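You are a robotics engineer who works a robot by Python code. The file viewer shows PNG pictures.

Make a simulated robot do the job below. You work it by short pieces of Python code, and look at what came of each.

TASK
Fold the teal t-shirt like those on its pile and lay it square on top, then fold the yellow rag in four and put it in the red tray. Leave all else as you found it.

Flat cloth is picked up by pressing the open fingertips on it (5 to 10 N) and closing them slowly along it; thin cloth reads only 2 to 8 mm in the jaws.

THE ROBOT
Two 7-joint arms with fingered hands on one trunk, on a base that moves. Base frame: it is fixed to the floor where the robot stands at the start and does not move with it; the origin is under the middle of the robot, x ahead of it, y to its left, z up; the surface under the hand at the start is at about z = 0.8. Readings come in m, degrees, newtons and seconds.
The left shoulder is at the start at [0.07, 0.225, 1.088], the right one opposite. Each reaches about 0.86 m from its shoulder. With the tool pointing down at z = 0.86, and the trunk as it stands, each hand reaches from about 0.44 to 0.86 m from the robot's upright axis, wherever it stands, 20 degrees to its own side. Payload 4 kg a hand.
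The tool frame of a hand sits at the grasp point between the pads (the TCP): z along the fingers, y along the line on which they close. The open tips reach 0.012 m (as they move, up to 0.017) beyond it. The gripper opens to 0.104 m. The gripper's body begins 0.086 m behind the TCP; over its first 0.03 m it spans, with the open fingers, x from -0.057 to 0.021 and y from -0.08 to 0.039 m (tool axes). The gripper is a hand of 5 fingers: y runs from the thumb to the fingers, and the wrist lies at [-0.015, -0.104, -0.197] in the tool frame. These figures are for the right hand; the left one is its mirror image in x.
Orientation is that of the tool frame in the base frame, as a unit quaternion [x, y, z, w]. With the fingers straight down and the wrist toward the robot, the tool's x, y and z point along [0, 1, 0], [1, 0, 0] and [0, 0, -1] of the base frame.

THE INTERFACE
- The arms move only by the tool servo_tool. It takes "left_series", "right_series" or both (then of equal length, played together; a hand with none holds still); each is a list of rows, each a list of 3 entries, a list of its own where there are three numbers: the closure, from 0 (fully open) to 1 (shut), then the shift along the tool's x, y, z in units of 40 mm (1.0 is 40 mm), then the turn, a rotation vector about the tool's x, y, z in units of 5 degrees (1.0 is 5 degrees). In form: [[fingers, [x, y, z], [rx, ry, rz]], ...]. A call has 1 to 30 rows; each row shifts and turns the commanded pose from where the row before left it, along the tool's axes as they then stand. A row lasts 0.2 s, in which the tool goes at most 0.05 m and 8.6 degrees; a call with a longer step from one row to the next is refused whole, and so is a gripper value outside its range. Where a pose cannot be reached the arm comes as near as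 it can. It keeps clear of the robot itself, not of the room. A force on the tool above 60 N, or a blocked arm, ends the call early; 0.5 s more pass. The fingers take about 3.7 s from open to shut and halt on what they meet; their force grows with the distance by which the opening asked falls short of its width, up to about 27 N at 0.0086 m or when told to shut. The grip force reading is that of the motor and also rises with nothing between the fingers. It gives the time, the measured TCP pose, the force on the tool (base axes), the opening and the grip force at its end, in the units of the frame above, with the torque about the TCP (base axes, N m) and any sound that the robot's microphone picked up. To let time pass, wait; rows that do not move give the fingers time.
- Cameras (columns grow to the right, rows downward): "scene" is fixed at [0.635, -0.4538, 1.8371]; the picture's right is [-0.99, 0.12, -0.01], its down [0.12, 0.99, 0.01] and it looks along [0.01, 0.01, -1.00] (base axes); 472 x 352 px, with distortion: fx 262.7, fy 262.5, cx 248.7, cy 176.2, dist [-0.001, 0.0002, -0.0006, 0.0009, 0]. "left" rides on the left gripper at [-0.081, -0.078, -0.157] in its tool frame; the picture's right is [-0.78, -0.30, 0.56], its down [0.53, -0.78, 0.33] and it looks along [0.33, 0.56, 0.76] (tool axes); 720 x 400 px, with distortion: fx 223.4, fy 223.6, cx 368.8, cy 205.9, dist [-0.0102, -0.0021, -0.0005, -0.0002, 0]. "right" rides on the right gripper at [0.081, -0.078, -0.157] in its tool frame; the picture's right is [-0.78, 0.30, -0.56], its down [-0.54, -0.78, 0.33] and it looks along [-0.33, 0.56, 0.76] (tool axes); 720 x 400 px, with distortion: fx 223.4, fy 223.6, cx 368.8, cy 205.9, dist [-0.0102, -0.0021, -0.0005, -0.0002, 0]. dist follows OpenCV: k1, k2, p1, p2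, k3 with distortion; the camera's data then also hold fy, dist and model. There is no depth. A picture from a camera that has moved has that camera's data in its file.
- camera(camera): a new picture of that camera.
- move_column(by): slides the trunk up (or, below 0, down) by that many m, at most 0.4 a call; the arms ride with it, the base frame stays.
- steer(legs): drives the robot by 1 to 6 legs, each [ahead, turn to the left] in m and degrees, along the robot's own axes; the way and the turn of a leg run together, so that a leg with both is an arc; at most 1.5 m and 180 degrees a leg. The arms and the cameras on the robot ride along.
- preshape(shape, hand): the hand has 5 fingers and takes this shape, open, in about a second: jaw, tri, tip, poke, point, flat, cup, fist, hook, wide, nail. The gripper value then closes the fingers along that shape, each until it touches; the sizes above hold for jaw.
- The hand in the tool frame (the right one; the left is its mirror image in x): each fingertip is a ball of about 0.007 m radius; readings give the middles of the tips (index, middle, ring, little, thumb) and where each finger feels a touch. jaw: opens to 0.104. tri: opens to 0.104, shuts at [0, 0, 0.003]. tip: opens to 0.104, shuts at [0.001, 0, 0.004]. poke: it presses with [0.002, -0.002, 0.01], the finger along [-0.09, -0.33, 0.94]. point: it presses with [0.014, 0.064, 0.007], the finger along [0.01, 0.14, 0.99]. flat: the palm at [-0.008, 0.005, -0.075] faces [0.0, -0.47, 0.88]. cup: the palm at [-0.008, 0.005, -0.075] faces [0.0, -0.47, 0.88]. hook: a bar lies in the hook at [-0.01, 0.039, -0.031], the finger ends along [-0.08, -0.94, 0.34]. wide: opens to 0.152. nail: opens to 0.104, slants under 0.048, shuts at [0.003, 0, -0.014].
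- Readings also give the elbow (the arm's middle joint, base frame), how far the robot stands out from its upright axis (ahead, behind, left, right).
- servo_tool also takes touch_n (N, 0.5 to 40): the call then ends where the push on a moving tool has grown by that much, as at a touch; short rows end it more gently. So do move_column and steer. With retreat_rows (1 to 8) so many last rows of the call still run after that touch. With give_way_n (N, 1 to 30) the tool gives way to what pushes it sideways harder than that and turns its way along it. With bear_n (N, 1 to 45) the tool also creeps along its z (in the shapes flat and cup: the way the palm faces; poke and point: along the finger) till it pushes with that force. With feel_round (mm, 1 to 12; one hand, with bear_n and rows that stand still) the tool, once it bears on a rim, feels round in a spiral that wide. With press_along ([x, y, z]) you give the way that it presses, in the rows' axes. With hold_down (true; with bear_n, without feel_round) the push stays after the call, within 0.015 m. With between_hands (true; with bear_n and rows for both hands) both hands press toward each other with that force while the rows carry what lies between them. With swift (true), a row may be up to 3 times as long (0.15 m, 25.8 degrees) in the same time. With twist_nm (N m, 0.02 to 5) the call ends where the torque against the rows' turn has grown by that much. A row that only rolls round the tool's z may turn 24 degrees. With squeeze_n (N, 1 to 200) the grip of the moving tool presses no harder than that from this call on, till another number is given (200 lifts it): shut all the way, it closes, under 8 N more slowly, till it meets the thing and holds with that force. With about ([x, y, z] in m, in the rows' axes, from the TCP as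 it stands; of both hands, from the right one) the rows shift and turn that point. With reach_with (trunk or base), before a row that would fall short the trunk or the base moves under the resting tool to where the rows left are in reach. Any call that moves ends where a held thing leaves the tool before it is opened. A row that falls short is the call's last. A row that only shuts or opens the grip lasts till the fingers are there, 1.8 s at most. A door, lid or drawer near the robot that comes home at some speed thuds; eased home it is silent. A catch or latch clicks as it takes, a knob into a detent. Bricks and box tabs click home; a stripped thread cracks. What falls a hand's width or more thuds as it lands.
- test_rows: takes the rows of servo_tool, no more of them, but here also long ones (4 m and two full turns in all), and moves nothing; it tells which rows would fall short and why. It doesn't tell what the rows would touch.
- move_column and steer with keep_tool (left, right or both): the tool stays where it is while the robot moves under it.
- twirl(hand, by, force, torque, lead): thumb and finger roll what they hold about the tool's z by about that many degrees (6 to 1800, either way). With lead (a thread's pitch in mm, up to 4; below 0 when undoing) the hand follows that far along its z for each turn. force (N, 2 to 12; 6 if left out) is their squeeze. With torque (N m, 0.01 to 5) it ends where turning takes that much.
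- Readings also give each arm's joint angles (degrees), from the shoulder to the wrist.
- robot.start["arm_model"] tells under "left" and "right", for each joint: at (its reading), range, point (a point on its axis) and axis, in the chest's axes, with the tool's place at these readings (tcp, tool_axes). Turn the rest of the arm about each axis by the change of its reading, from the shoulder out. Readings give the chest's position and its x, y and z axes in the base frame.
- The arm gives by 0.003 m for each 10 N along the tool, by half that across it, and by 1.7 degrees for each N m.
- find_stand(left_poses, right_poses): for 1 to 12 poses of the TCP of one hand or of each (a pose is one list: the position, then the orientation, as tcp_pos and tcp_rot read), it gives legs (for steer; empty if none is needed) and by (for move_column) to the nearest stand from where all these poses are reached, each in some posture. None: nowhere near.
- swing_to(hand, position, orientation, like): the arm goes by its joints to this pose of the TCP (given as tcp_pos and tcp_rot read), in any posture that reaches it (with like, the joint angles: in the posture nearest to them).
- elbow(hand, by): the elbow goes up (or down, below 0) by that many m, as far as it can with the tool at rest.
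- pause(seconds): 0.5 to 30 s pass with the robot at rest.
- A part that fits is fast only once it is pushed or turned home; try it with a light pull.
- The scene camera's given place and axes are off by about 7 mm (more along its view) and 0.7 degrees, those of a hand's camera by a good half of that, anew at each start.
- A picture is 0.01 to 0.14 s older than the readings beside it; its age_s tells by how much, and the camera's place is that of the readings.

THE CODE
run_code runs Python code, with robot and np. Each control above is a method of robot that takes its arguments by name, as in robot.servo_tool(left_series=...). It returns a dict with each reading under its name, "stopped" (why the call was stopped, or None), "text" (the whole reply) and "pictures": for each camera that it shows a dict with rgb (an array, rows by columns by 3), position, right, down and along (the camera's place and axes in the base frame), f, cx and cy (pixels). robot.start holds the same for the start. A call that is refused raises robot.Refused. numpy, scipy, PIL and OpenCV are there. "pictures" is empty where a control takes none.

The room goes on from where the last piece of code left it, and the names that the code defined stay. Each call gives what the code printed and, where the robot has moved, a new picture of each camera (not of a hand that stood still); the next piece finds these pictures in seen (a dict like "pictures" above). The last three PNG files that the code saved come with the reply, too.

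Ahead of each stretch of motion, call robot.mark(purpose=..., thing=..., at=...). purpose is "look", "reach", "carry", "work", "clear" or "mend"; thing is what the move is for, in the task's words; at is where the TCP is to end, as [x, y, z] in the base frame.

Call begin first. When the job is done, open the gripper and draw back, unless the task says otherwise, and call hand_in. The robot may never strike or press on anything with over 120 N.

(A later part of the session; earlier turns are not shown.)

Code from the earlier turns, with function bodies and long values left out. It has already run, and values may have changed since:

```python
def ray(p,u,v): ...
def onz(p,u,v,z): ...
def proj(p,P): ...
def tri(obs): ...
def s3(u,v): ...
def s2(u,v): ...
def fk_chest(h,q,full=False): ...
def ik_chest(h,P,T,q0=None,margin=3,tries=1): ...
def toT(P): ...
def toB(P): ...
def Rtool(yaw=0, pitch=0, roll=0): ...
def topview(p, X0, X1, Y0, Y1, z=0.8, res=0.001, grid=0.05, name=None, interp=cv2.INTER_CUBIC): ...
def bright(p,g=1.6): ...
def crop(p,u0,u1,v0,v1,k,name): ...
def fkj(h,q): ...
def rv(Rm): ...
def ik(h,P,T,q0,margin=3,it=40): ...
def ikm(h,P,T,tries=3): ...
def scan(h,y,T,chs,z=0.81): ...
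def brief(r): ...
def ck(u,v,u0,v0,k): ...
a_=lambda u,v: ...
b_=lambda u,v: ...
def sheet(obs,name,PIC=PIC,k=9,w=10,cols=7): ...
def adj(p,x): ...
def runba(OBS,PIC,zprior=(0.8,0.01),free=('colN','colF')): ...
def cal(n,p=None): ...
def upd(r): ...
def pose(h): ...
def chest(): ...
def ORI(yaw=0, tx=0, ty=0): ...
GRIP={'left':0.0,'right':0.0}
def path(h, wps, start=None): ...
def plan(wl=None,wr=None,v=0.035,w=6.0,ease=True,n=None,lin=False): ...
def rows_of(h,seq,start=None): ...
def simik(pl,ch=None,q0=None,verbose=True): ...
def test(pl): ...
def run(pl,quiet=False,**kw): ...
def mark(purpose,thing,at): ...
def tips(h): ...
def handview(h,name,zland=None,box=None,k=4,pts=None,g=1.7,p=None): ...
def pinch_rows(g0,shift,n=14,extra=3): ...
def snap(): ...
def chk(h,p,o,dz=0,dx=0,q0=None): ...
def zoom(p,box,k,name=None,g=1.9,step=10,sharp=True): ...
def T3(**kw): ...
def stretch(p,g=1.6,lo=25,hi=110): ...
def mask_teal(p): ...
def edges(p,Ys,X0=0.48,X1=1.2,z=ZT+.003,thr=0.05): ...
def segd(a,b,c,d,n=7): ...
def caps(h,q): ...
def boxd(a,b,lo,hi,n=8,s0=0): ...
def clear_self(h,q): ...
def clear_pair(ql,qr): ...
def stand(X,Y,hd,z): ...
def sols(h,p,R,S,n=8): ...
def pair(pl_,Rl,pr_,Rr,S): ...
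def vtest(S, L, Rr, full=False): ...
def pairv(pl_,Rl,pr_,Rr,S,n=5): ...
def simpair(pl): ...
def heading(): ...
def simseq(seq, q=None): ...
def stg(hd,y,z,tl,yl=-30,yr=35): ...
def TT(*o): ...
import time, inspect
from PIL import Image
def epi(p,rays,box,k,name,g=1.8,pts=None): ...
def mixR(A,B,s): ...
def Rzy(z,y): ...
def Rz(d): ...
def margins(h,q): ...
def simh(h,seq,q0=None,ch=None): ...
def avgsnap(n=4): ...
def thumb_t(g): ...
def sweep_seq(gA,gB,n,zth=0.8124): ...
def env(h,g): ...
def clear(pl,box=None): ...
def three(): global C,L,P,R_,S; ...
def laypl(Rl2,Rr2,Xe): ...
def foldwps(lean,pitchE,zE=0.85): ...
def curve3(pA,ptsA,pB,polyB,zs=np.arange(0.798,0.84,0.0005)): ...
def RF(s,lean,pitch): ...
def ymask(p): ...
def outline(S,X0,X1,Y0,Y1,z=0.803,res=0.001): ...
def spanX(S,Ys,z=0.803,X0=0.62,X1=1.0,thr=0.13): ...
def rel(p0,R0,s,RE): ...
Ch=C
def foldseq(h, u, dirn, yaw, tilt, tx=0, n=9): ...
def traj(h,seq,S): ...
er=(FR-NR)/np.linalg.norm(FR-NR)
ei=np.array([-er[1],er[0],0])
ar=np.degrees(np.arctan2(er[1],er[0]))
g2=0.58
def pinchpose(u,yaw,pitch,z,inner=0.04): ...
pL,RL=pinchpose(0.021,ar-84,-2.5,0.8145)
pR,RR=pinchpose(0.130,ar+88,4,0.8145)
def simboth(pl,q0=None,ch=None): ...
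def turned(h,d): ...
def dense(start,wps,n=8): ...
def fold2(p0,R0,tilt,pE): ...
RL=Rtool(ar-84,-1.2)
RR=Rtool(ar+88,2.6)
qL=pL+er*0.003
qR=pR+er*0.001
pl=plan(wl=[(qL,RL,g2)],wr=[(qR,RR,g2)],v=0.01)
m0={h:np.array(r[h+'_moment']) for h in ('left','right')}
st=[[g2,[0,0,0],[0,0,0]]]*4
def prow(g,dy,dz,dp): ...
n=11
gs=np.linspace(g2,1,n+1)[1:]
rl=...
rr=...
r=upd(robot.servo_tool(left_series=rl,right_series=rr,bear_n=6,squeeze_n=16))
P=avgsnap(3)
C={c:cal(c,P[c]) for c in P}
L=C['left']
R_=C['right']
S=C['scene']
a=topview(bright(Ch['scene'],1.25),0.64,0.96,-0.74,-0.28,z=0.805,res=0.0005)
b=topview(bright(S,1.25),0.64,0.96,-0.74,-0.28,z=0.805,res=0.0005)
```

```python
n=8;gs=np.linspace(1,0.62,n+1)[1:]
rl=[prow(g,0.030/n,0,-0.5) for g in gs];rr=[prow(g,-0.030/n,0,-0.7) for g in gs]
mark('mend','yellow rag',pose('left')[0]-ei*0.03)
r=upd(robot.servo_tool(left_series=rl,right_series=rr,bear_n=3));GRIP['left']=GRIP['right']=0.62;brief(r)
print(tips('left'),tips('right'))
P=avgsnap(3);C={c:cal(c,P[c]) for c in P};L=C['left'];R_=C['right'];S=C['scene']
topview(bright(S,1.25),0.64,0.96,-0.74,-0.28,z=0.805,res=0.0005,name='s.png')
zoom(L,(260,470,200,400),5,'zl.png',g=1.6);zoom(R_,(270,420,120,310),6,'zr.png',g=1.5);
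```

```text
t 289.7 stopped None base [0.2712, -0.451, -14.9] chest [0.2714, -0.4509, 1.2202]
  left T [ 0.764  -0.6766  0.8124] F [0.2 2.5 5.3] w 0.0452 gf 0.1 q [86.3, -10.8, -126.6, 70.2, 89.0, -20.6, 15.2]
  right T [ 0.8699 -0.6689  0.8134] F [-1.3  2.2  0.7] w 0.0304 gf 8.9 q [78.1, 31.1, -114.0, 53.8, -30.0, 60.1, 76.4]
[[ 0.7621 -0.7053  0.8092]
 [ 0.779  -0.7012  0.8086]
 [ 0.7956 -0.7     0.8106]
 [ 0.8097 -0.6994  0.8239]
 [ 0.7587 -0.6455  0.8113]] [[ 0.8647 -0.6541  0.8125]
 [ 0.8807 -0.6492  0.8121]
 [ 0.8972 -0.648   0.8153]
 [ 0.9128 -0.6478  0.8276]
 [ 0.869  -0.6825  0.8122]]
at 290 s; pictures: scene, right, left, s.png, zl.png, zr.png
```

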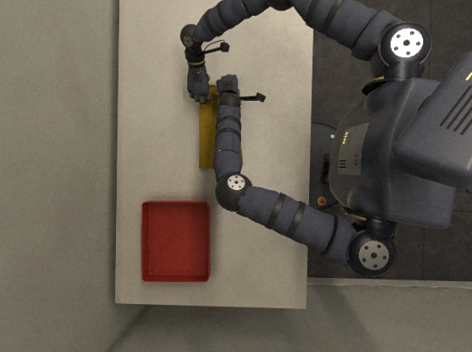

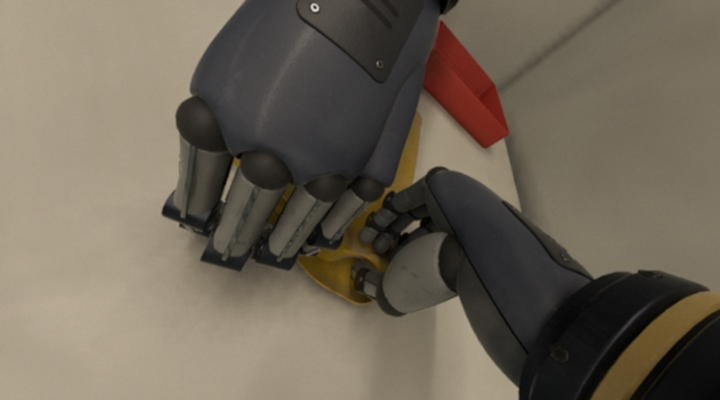

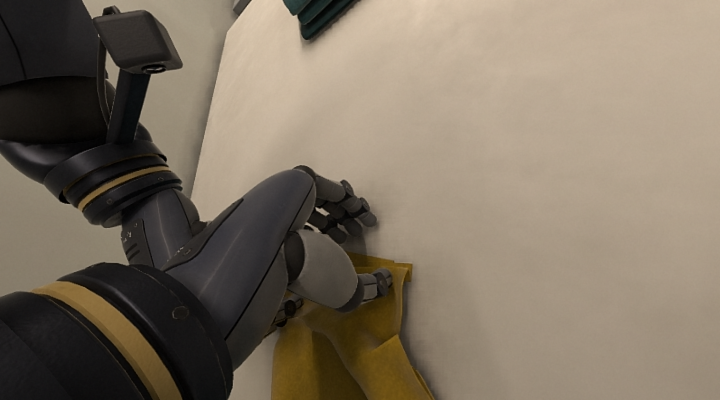

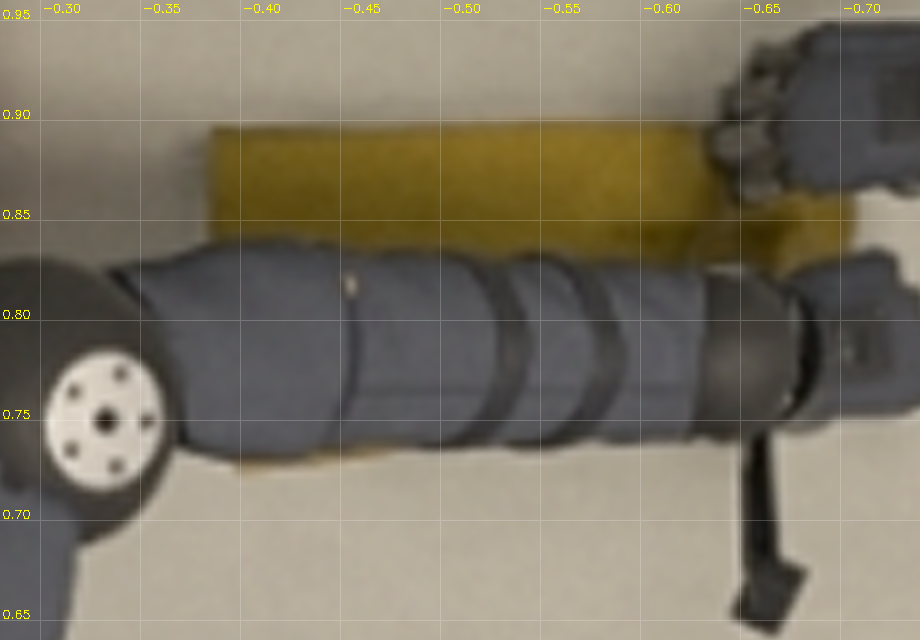

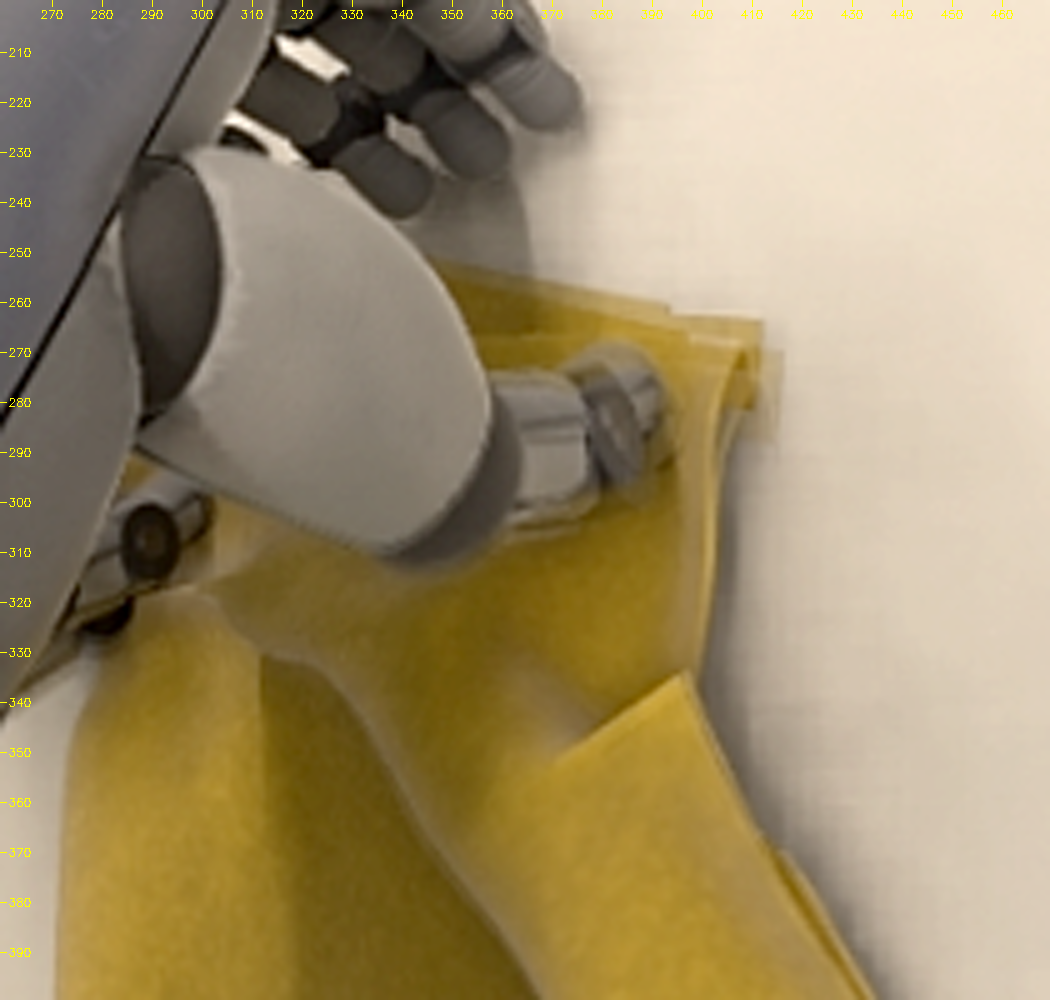

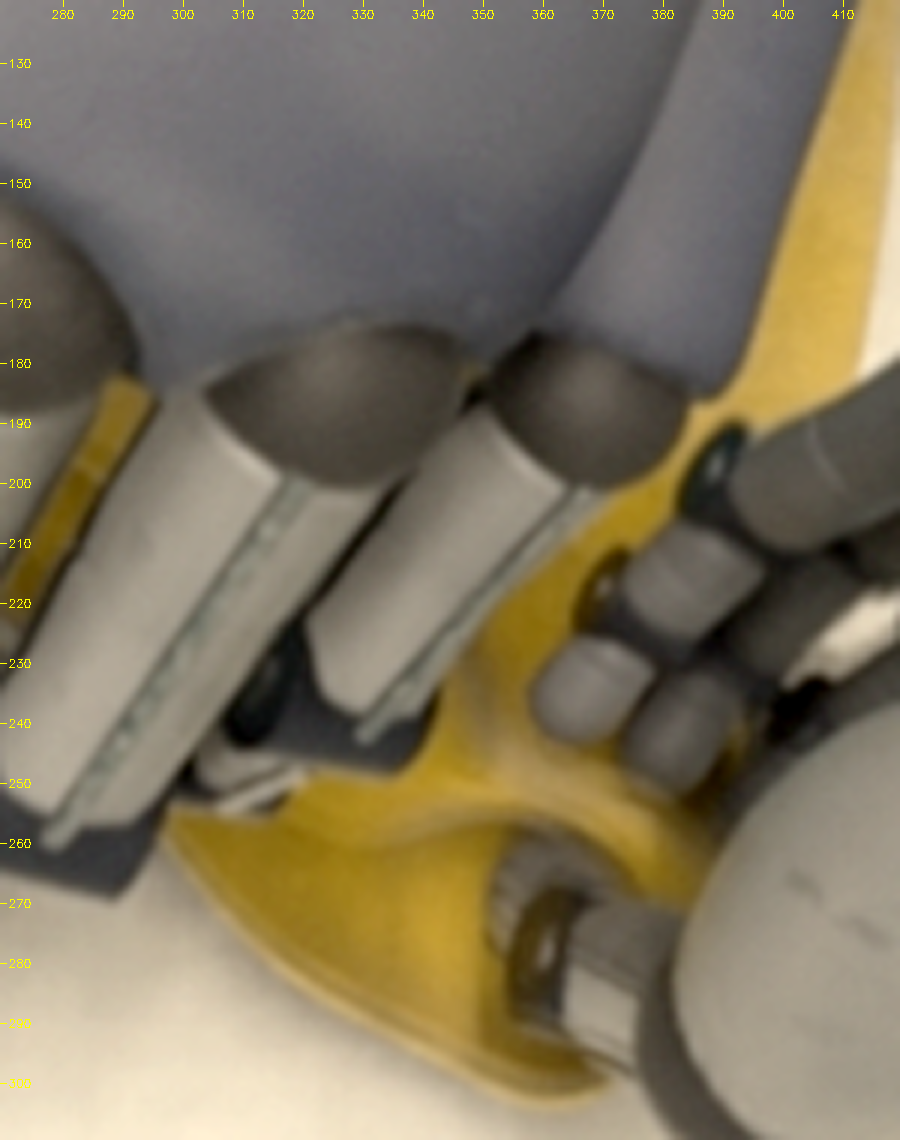

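```python
time.sleep(1.5)
P=avgsnap(3);C={c:cal(c,P[c]) for c in P};L=C['left'];R_=C['right'];S=C['scene']
r=robot.camera(camera='scene');print([k for k in r.keys()][:40])
zoom(L,(260,470,200,400),5,'zl.png',g=1.6);zoom(R_,(270,420,120,320),5,'zr.png',g=1.5);
print(pose('left')[0],pose('right')[0])
```

```text
['stopped', 'text', 'taken', 'pictures']
[ 0.764  -0.6766  0.8124] [ 0.8699 -0.6689  0.8134]
at 290 s; pictures: zl.png, zr.png
```

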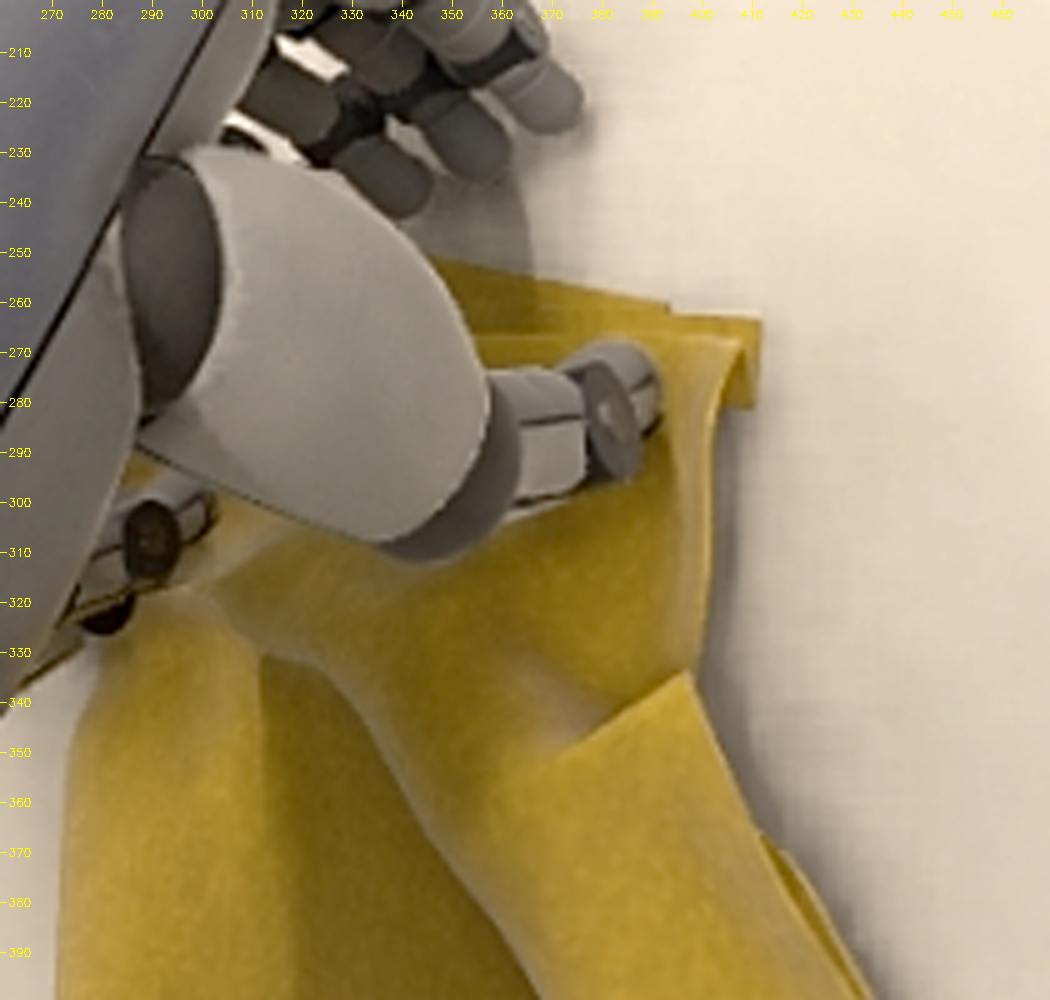

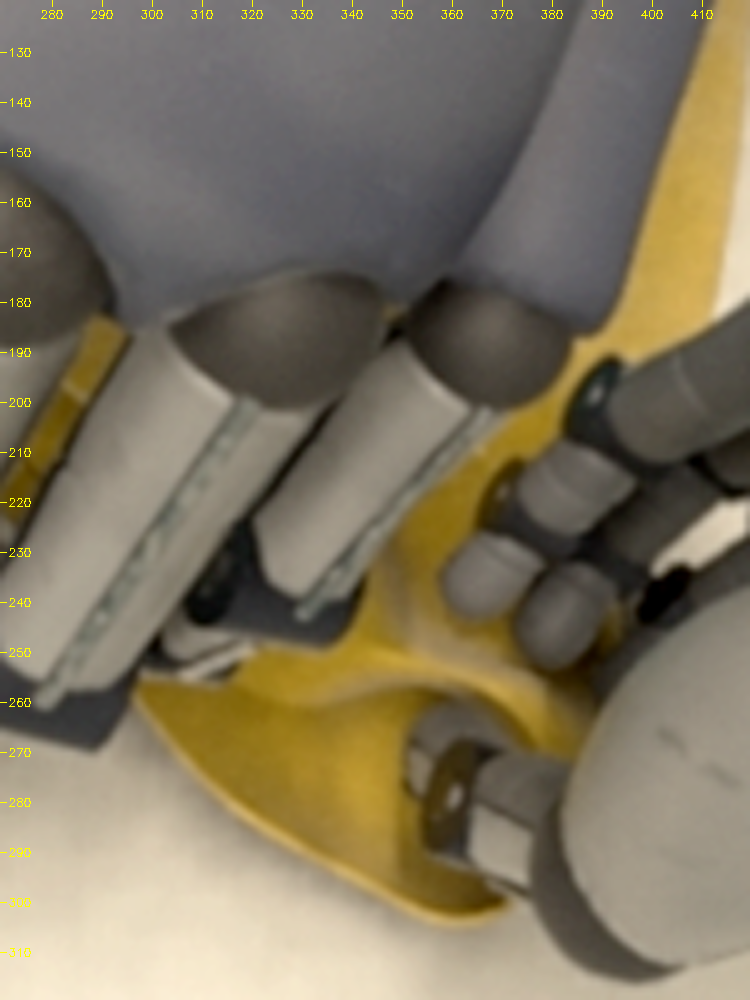

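```python
pl0,Rl0=pose('left');pr0,Rr0=pose('right')
RL=Rtool(-86,0);RR=Rtool(90,0)
wl=[(pl0+np.array([0,-0.001,0.022]),Rl0,0.6),((0.757,-0.635,0.885),RL,0.42)]
wr=[(pr0+np.array([0,-0.008,0.022]),Rr0,0.6),((0.87,-0.64,0.885),RR,0.42)]
pl=plan(wl=wl,wr=wr,v=0.016)
t=test(pl)
if 'every row is in reach' in t['text']:
    mark('mend','yellow rag',wl[-1][0])
    r=run(pl);time.sleep(0.5);three()
```

```text
every row is in reach
left fingertips at the last pose, as now bent (base frame): [[0.667, -0.75, 0.879], [0.684, -0.75, 0.879], [0.701, -0.752, 0.882], [0.715, -0.754, 0.894], [0.676, -0.697, 0.88]]
right fingertips at the last pose, as now bent (base frame): [[0.782, -0.728, 0.88], [0.798, -0.73, 0.88], [0.814, -0.736, 0.884], [0.83, -0.735, 0.896], [0.783, -0.759, 0.883]]
t 292.6 stopped None base [0.2712, -0.451, -14.9] chest [0.2719, -0.4514, 1.2212]
  left T [ 0.7575 -0.635   0.8828] F [ 0.9 -0.1 -1.7] w 0.0599 gf 0.0 q [87.2, 3.9, -111.8, 86.7, 81.6, -31.7, 10.6]
  right T [ 0.87   -0.6401  0.8838] F [-1.2  1.4  1.4] w 0.0589 gf 0.0 q [90.9, 32.6, -119.4, 69.3, -35.7, 53.7, 92.8]
at 293 s; pictures: scene, right, left, l.png, r.png, s.png
```

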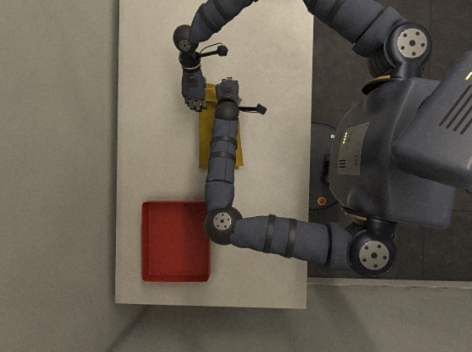

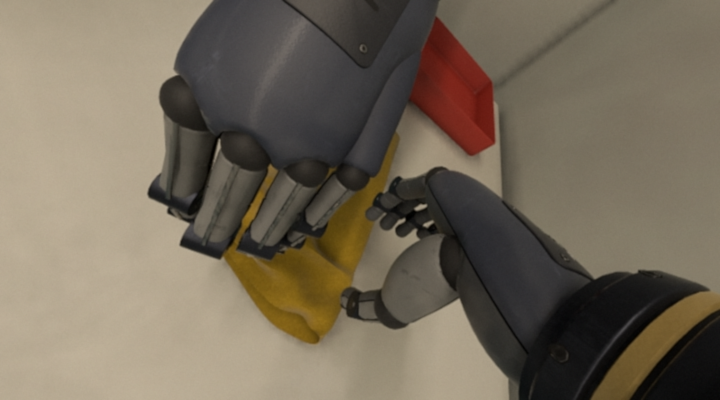

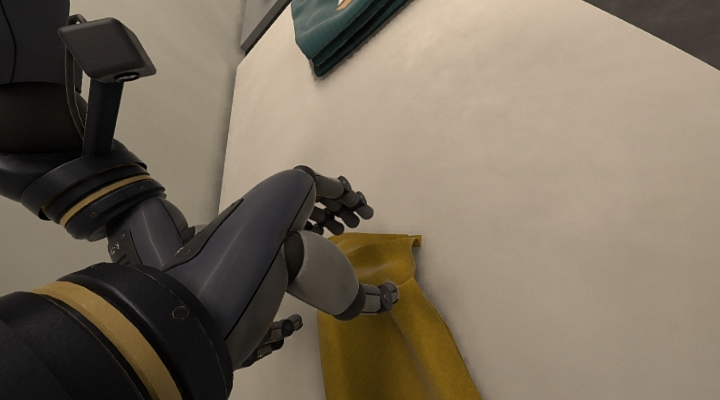

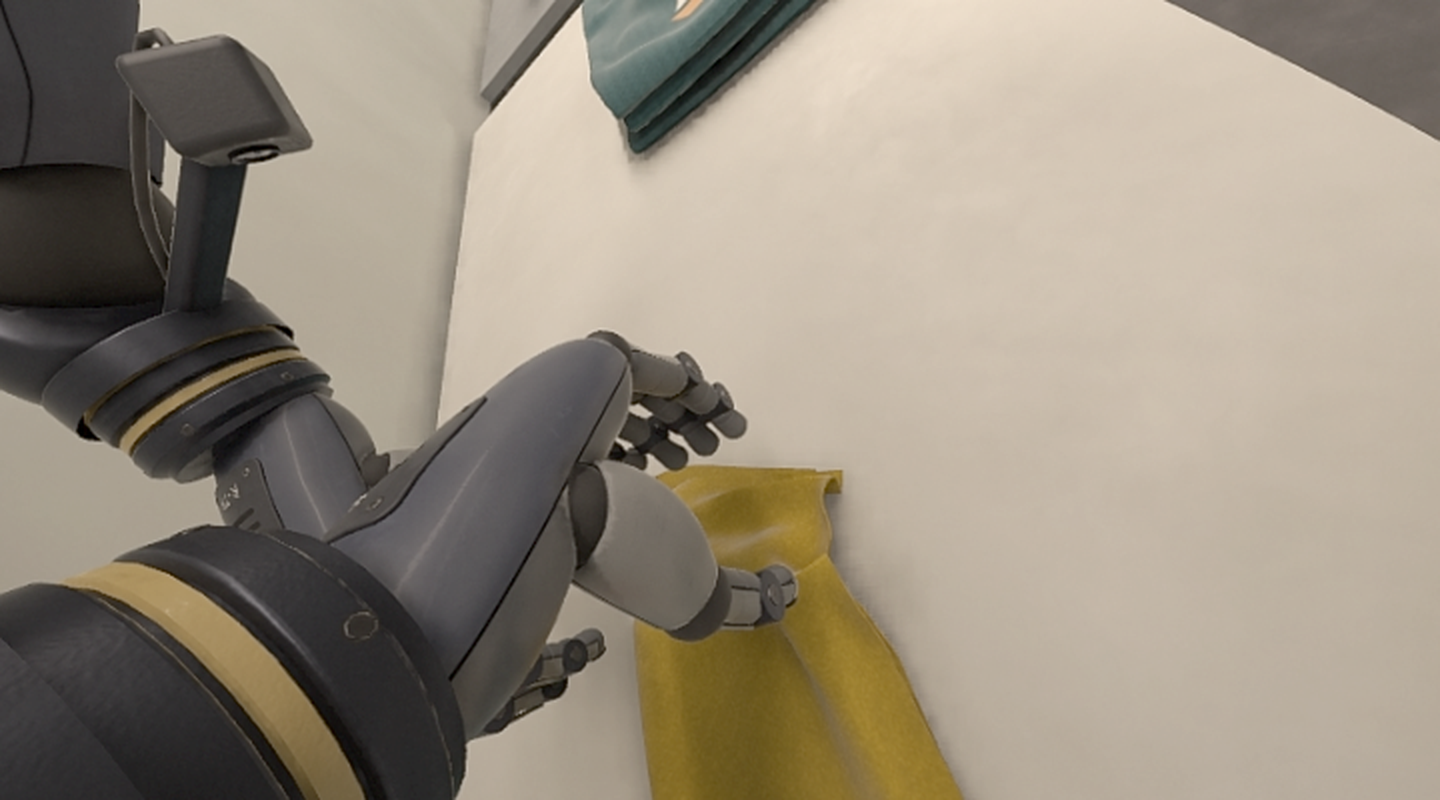

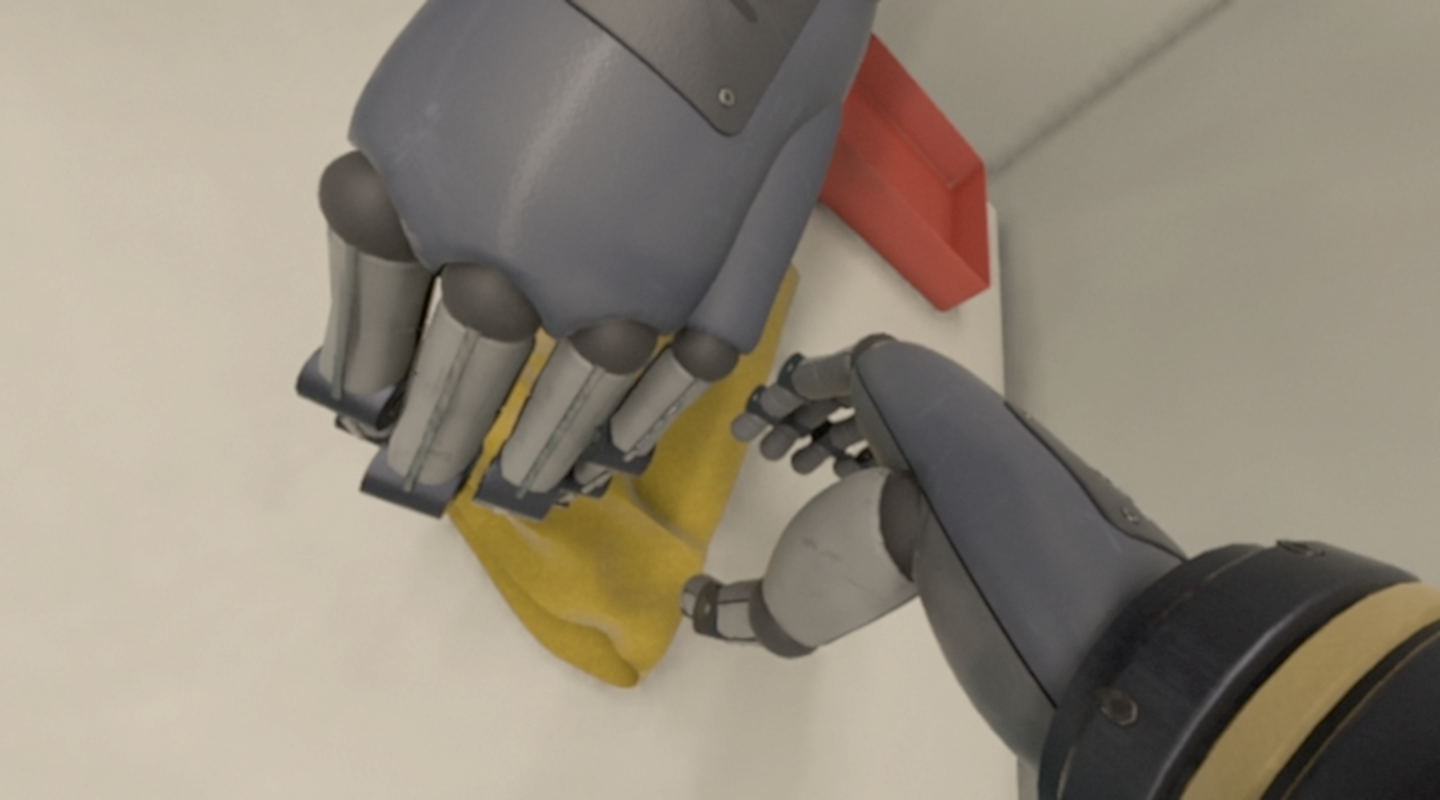

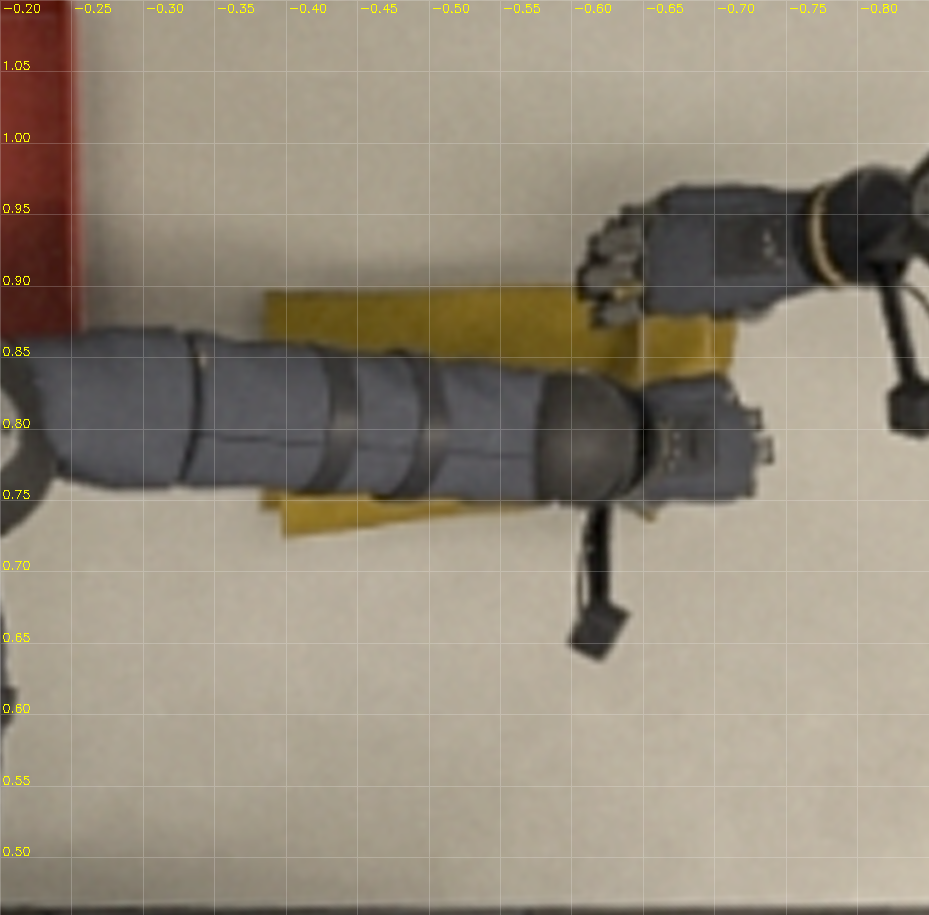

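```python
P=avgsnap(4);C={c:cal(c,P[c]) for c in P};L=C['left'];R_=C['right'];S=C['scene'];P_ruck=P
zoom(L,(305,495,215,400),6,'zl.png',g=1.6);zoom(R_,(210,410,200,360),6,'zr.png',g=1.5)
a=topview(bright(L,1.6),0.70,0.92,-0.74,-0.46,z=0.808,res=0.0004);b=topview(bright(R_,1.5),0.70,0.92,-0.74,-0.46,z=0.808,res=0.0004)
Image.fromarray(np.hstack([a,b])).save('t.png')
```

```text
at 293 s; pictures: zl.png, zr.png, t.png
```

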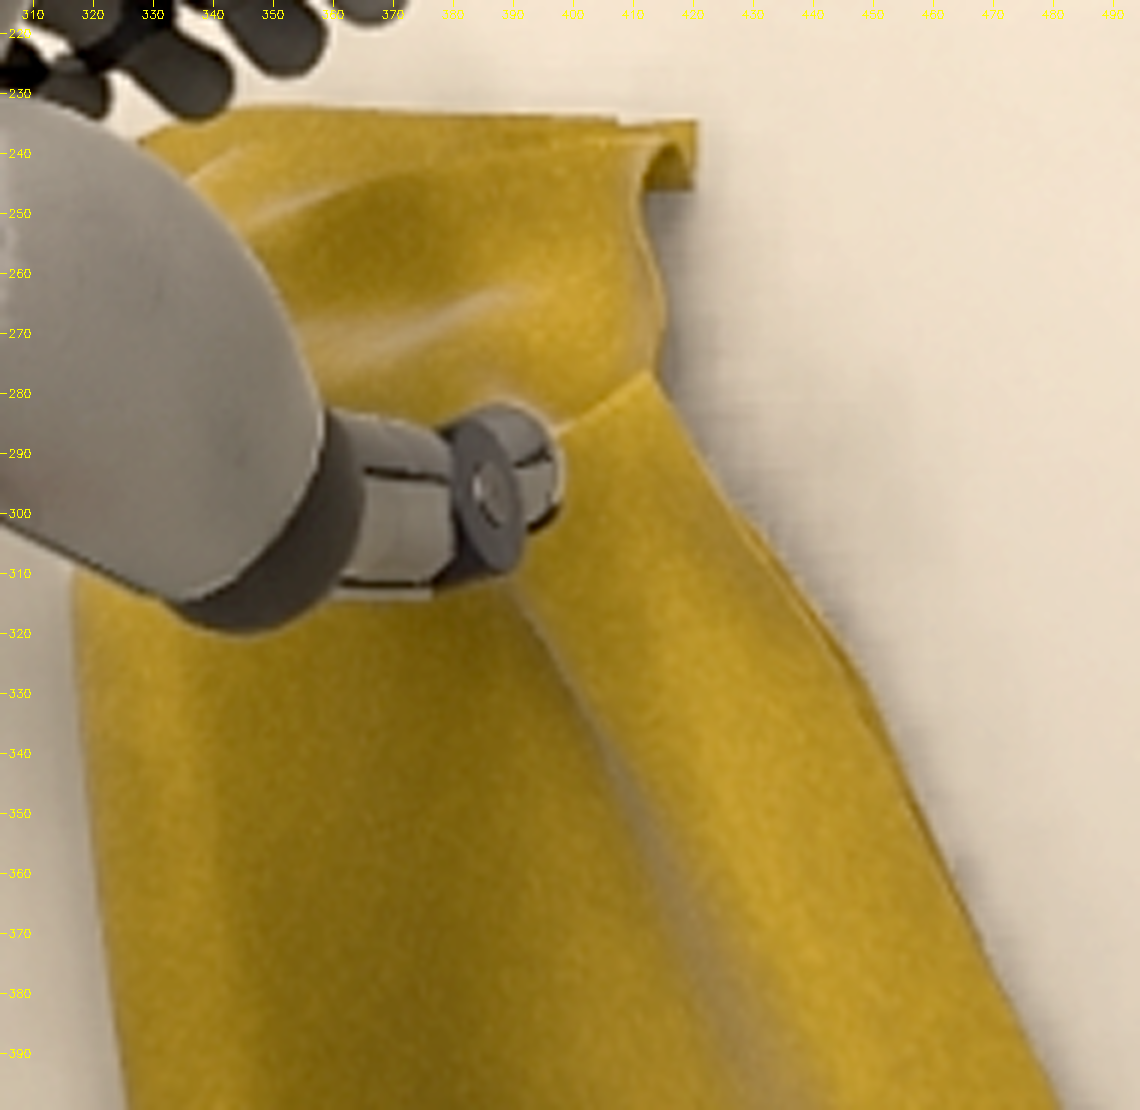

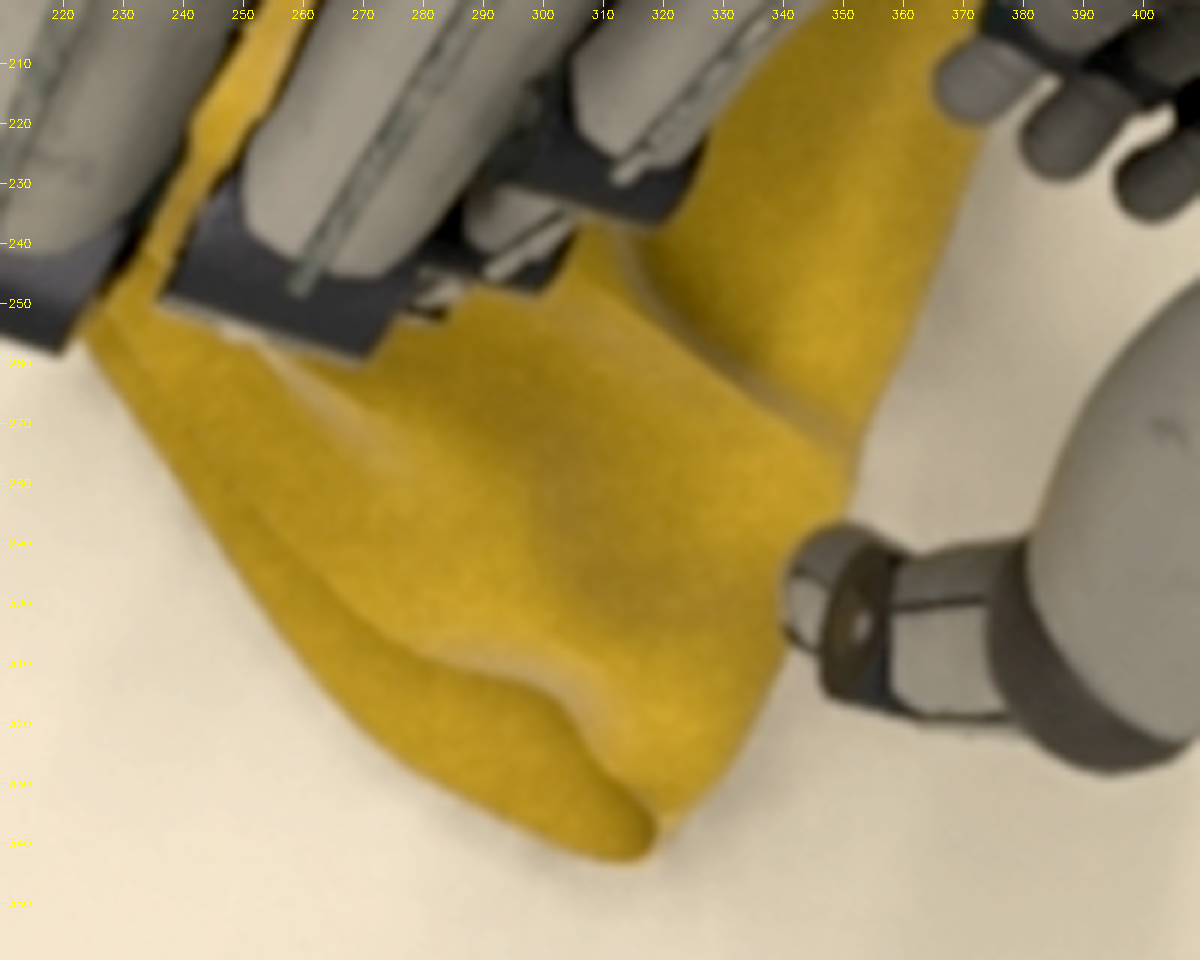

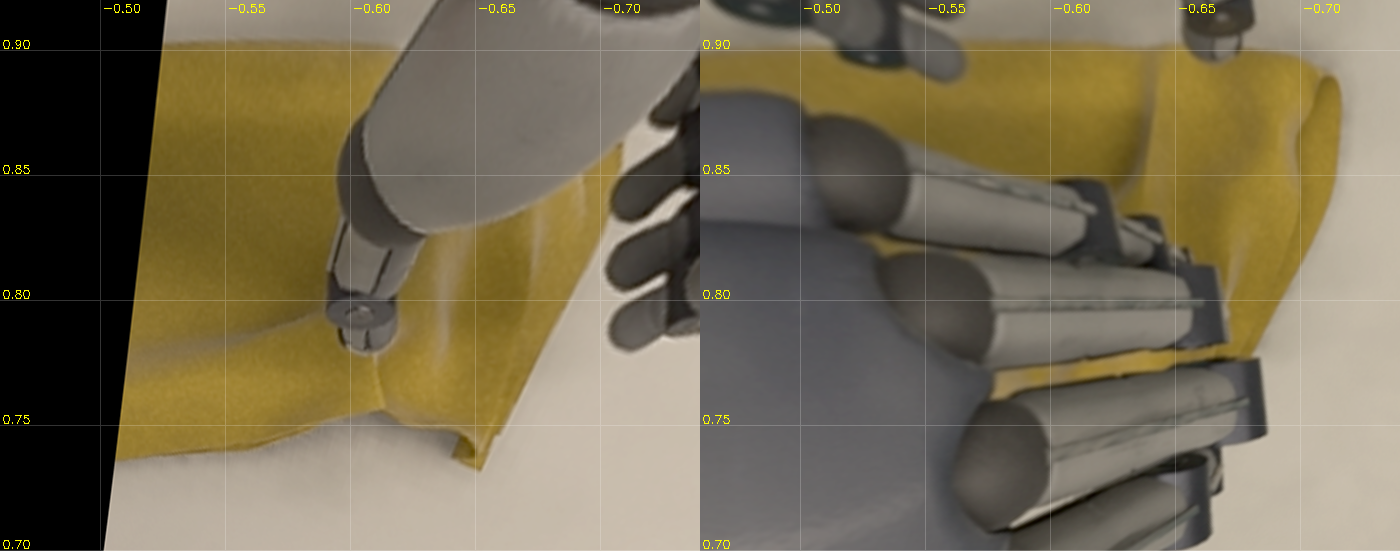

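```python
g3=0.46
RL=Rtool(-89,0.7);RR=Rtool(90,0.7)
qL=np.array([0.765,-0.5525,0.8165]);qR=np.array([0.8735,-0.5525,0.8165])
wl=[(qL+np.array([-0.001,-0.012,0.035]),RL,g3),(qL,RL,g3)]
wr=[(qR+np.array([0,-0.012,0.035]),RR,g3),(qR,RR,g3)]
pl=plan(wl=wl,wr=wr,v=0.016)
simboth(pl);t=test(pl)
if 'every row is in reach' in t['text']:
    mark('reach','yellow rag',qL)
    r=run(pl)
    st=[[g3,[0,0,0],[0,0,0]]]*4
    r=upd(robot.servo_tool(left_series=st,right_series=st,bear_n=8));brief(r)
    print(tips('left'),tips('right'))
    P=avgsnap(2);C={c:cal(c,P[c]) for c in P};L=C['left'];R_=C['right'];S=C['scene']
    zoom(L,(270,480,150,400),4,'zl.png',g=1.7);zoom(R_,(230,430,130,400),4,'zr.png',g=1.5)
    topview(bright(S,1.25),0.64,0.96,-0.76,-0.30,z=0.805,res=0.0005,name='s.png');
```

```text
left err 0.3 q [  81.   16. -117.   91.   81.  -24.   -2.] self 0.078 mg 28
right err 0.3 q [  83.   21. -119.   63.  -36.   45.   95.] self 0.107 mg 27
pair [0.03  0.029 0.028 0.028 0.027 0.026 0.026 0.025 0.025 0.025]
every row is in reach
left fingertips at the last pose, as now bent (base frame): [[0.682, -0.678, 0.813], [0.699, -0.68, 0.813], [0.716, -0.681, 0.816], [0.729, -0.685, 0.829], [0.696, -0.604, 0.813]]
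right fingertips at the last pose, as now bent (base frame): [[0.798, -0.618, 0.813], [0.815, -0.62, 0.813], [0.832, -0.621, 0.817], [0.847, -0.621, 0.829], [0.795, -0.693, 0.813]]
t 295.1 stopped None base [0.2712, -0.451, -14.9] chest [0.2721, -0.4513, 1.221]
  left T [ 0.765  -0.5524  0.8161] F [ 0.7 -0.6  0.6] w 0.0567 gf 0.0 q [81.1, 15.6, -116.4, 91.2, 80.7, -24.1, -1.5]
  right T [ 0.8738 -0.553   0.8168] F [0.8 1.5 0.9] w 0.0569 gf 0.1 q [82.5, 21.0, -118.7, 63.3, -36.2, 45.7, 94.9]
t 296.1 stopped None base [0.2712, -0.451, -14.9] chest [0.2709, -0.4508, 1.2212]
  left T [ 0.765  -0.5529  0.8135] F [0.6 0.7 8.6] w 0.0569 gf 0.1 q [80.5, 15.5, -116.4, 90.6, 80.6, -23.7, -2.0]
  right T [ 0.8735 -0.5522  0.814 ] F [0.9 1.  7.5] w 0.0569 gf 0.0 q [82.0, 20.8, -118.6, 62.7, -36.2, 45.5, 94.5]
[[ 0.7593 -0.5887  0.8101]
 [ 0.7771 -0.5876  0.8106]
 [ 0.7931 -0.5883  0.8132]
 [ 0.8078 -0.59    0.8258]
 [ 0.7646 -0.5172  0.8102]] [[ 0.8674 -0.517   0.8107]
 [ 0.884  -0.5171  0.8105]
 [ 0.9017 -0.5157  0.8141]
 [ 0.9169 -0.5146  0.8262]
 [ 0.874  -0.5891  0.8111]]
at 296 s; pictures: scene, right, left, zl.png, zr.png, s.png
```

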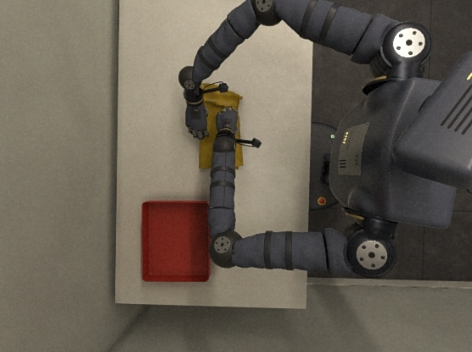

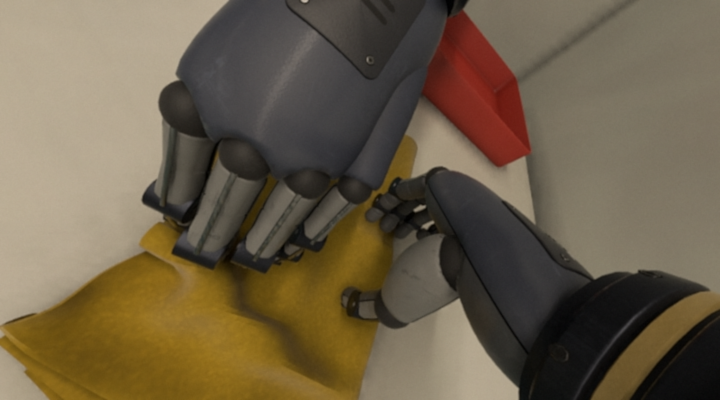

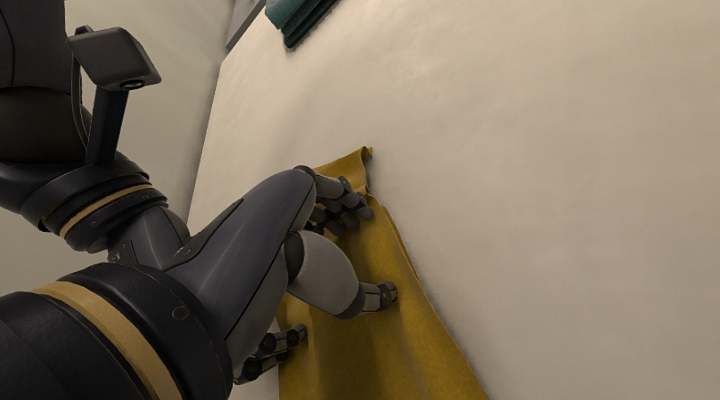

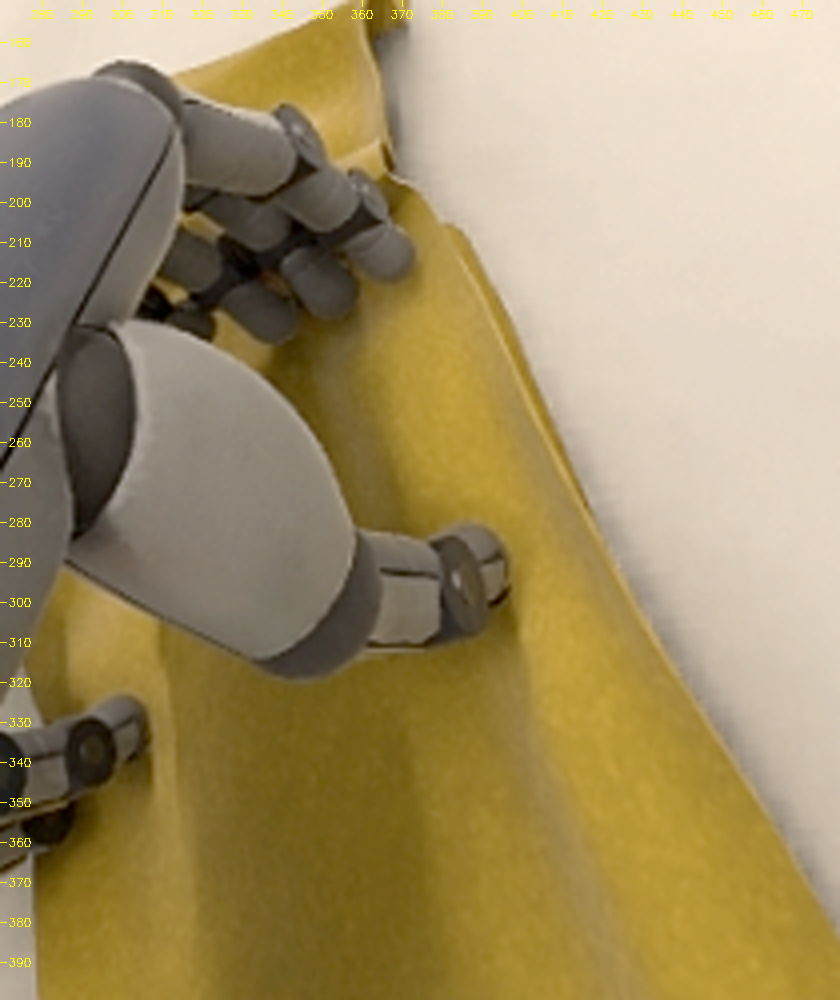

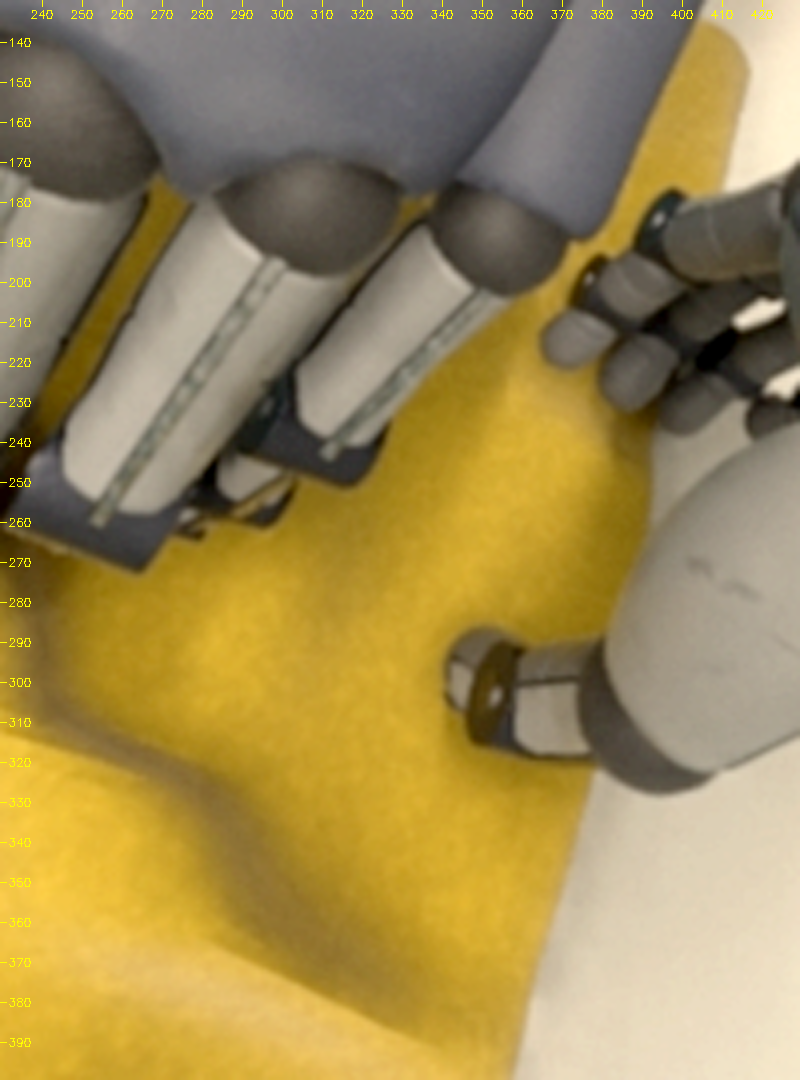

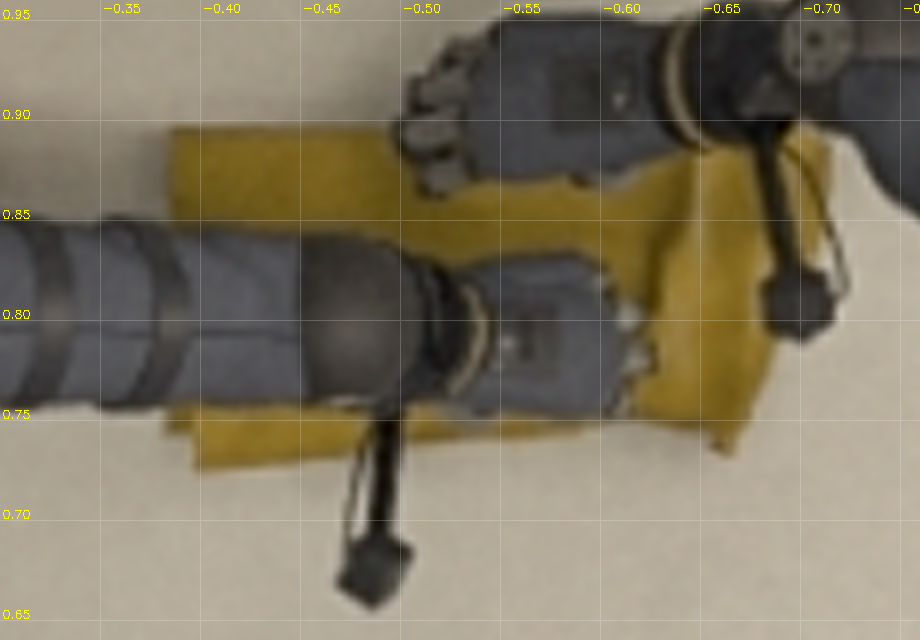

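```python
print(GRIP)
three()
```

```text
{'left': 0.46, 'right': 0.46}
at 296 s; pictures: l.png, r.png, s.png
```

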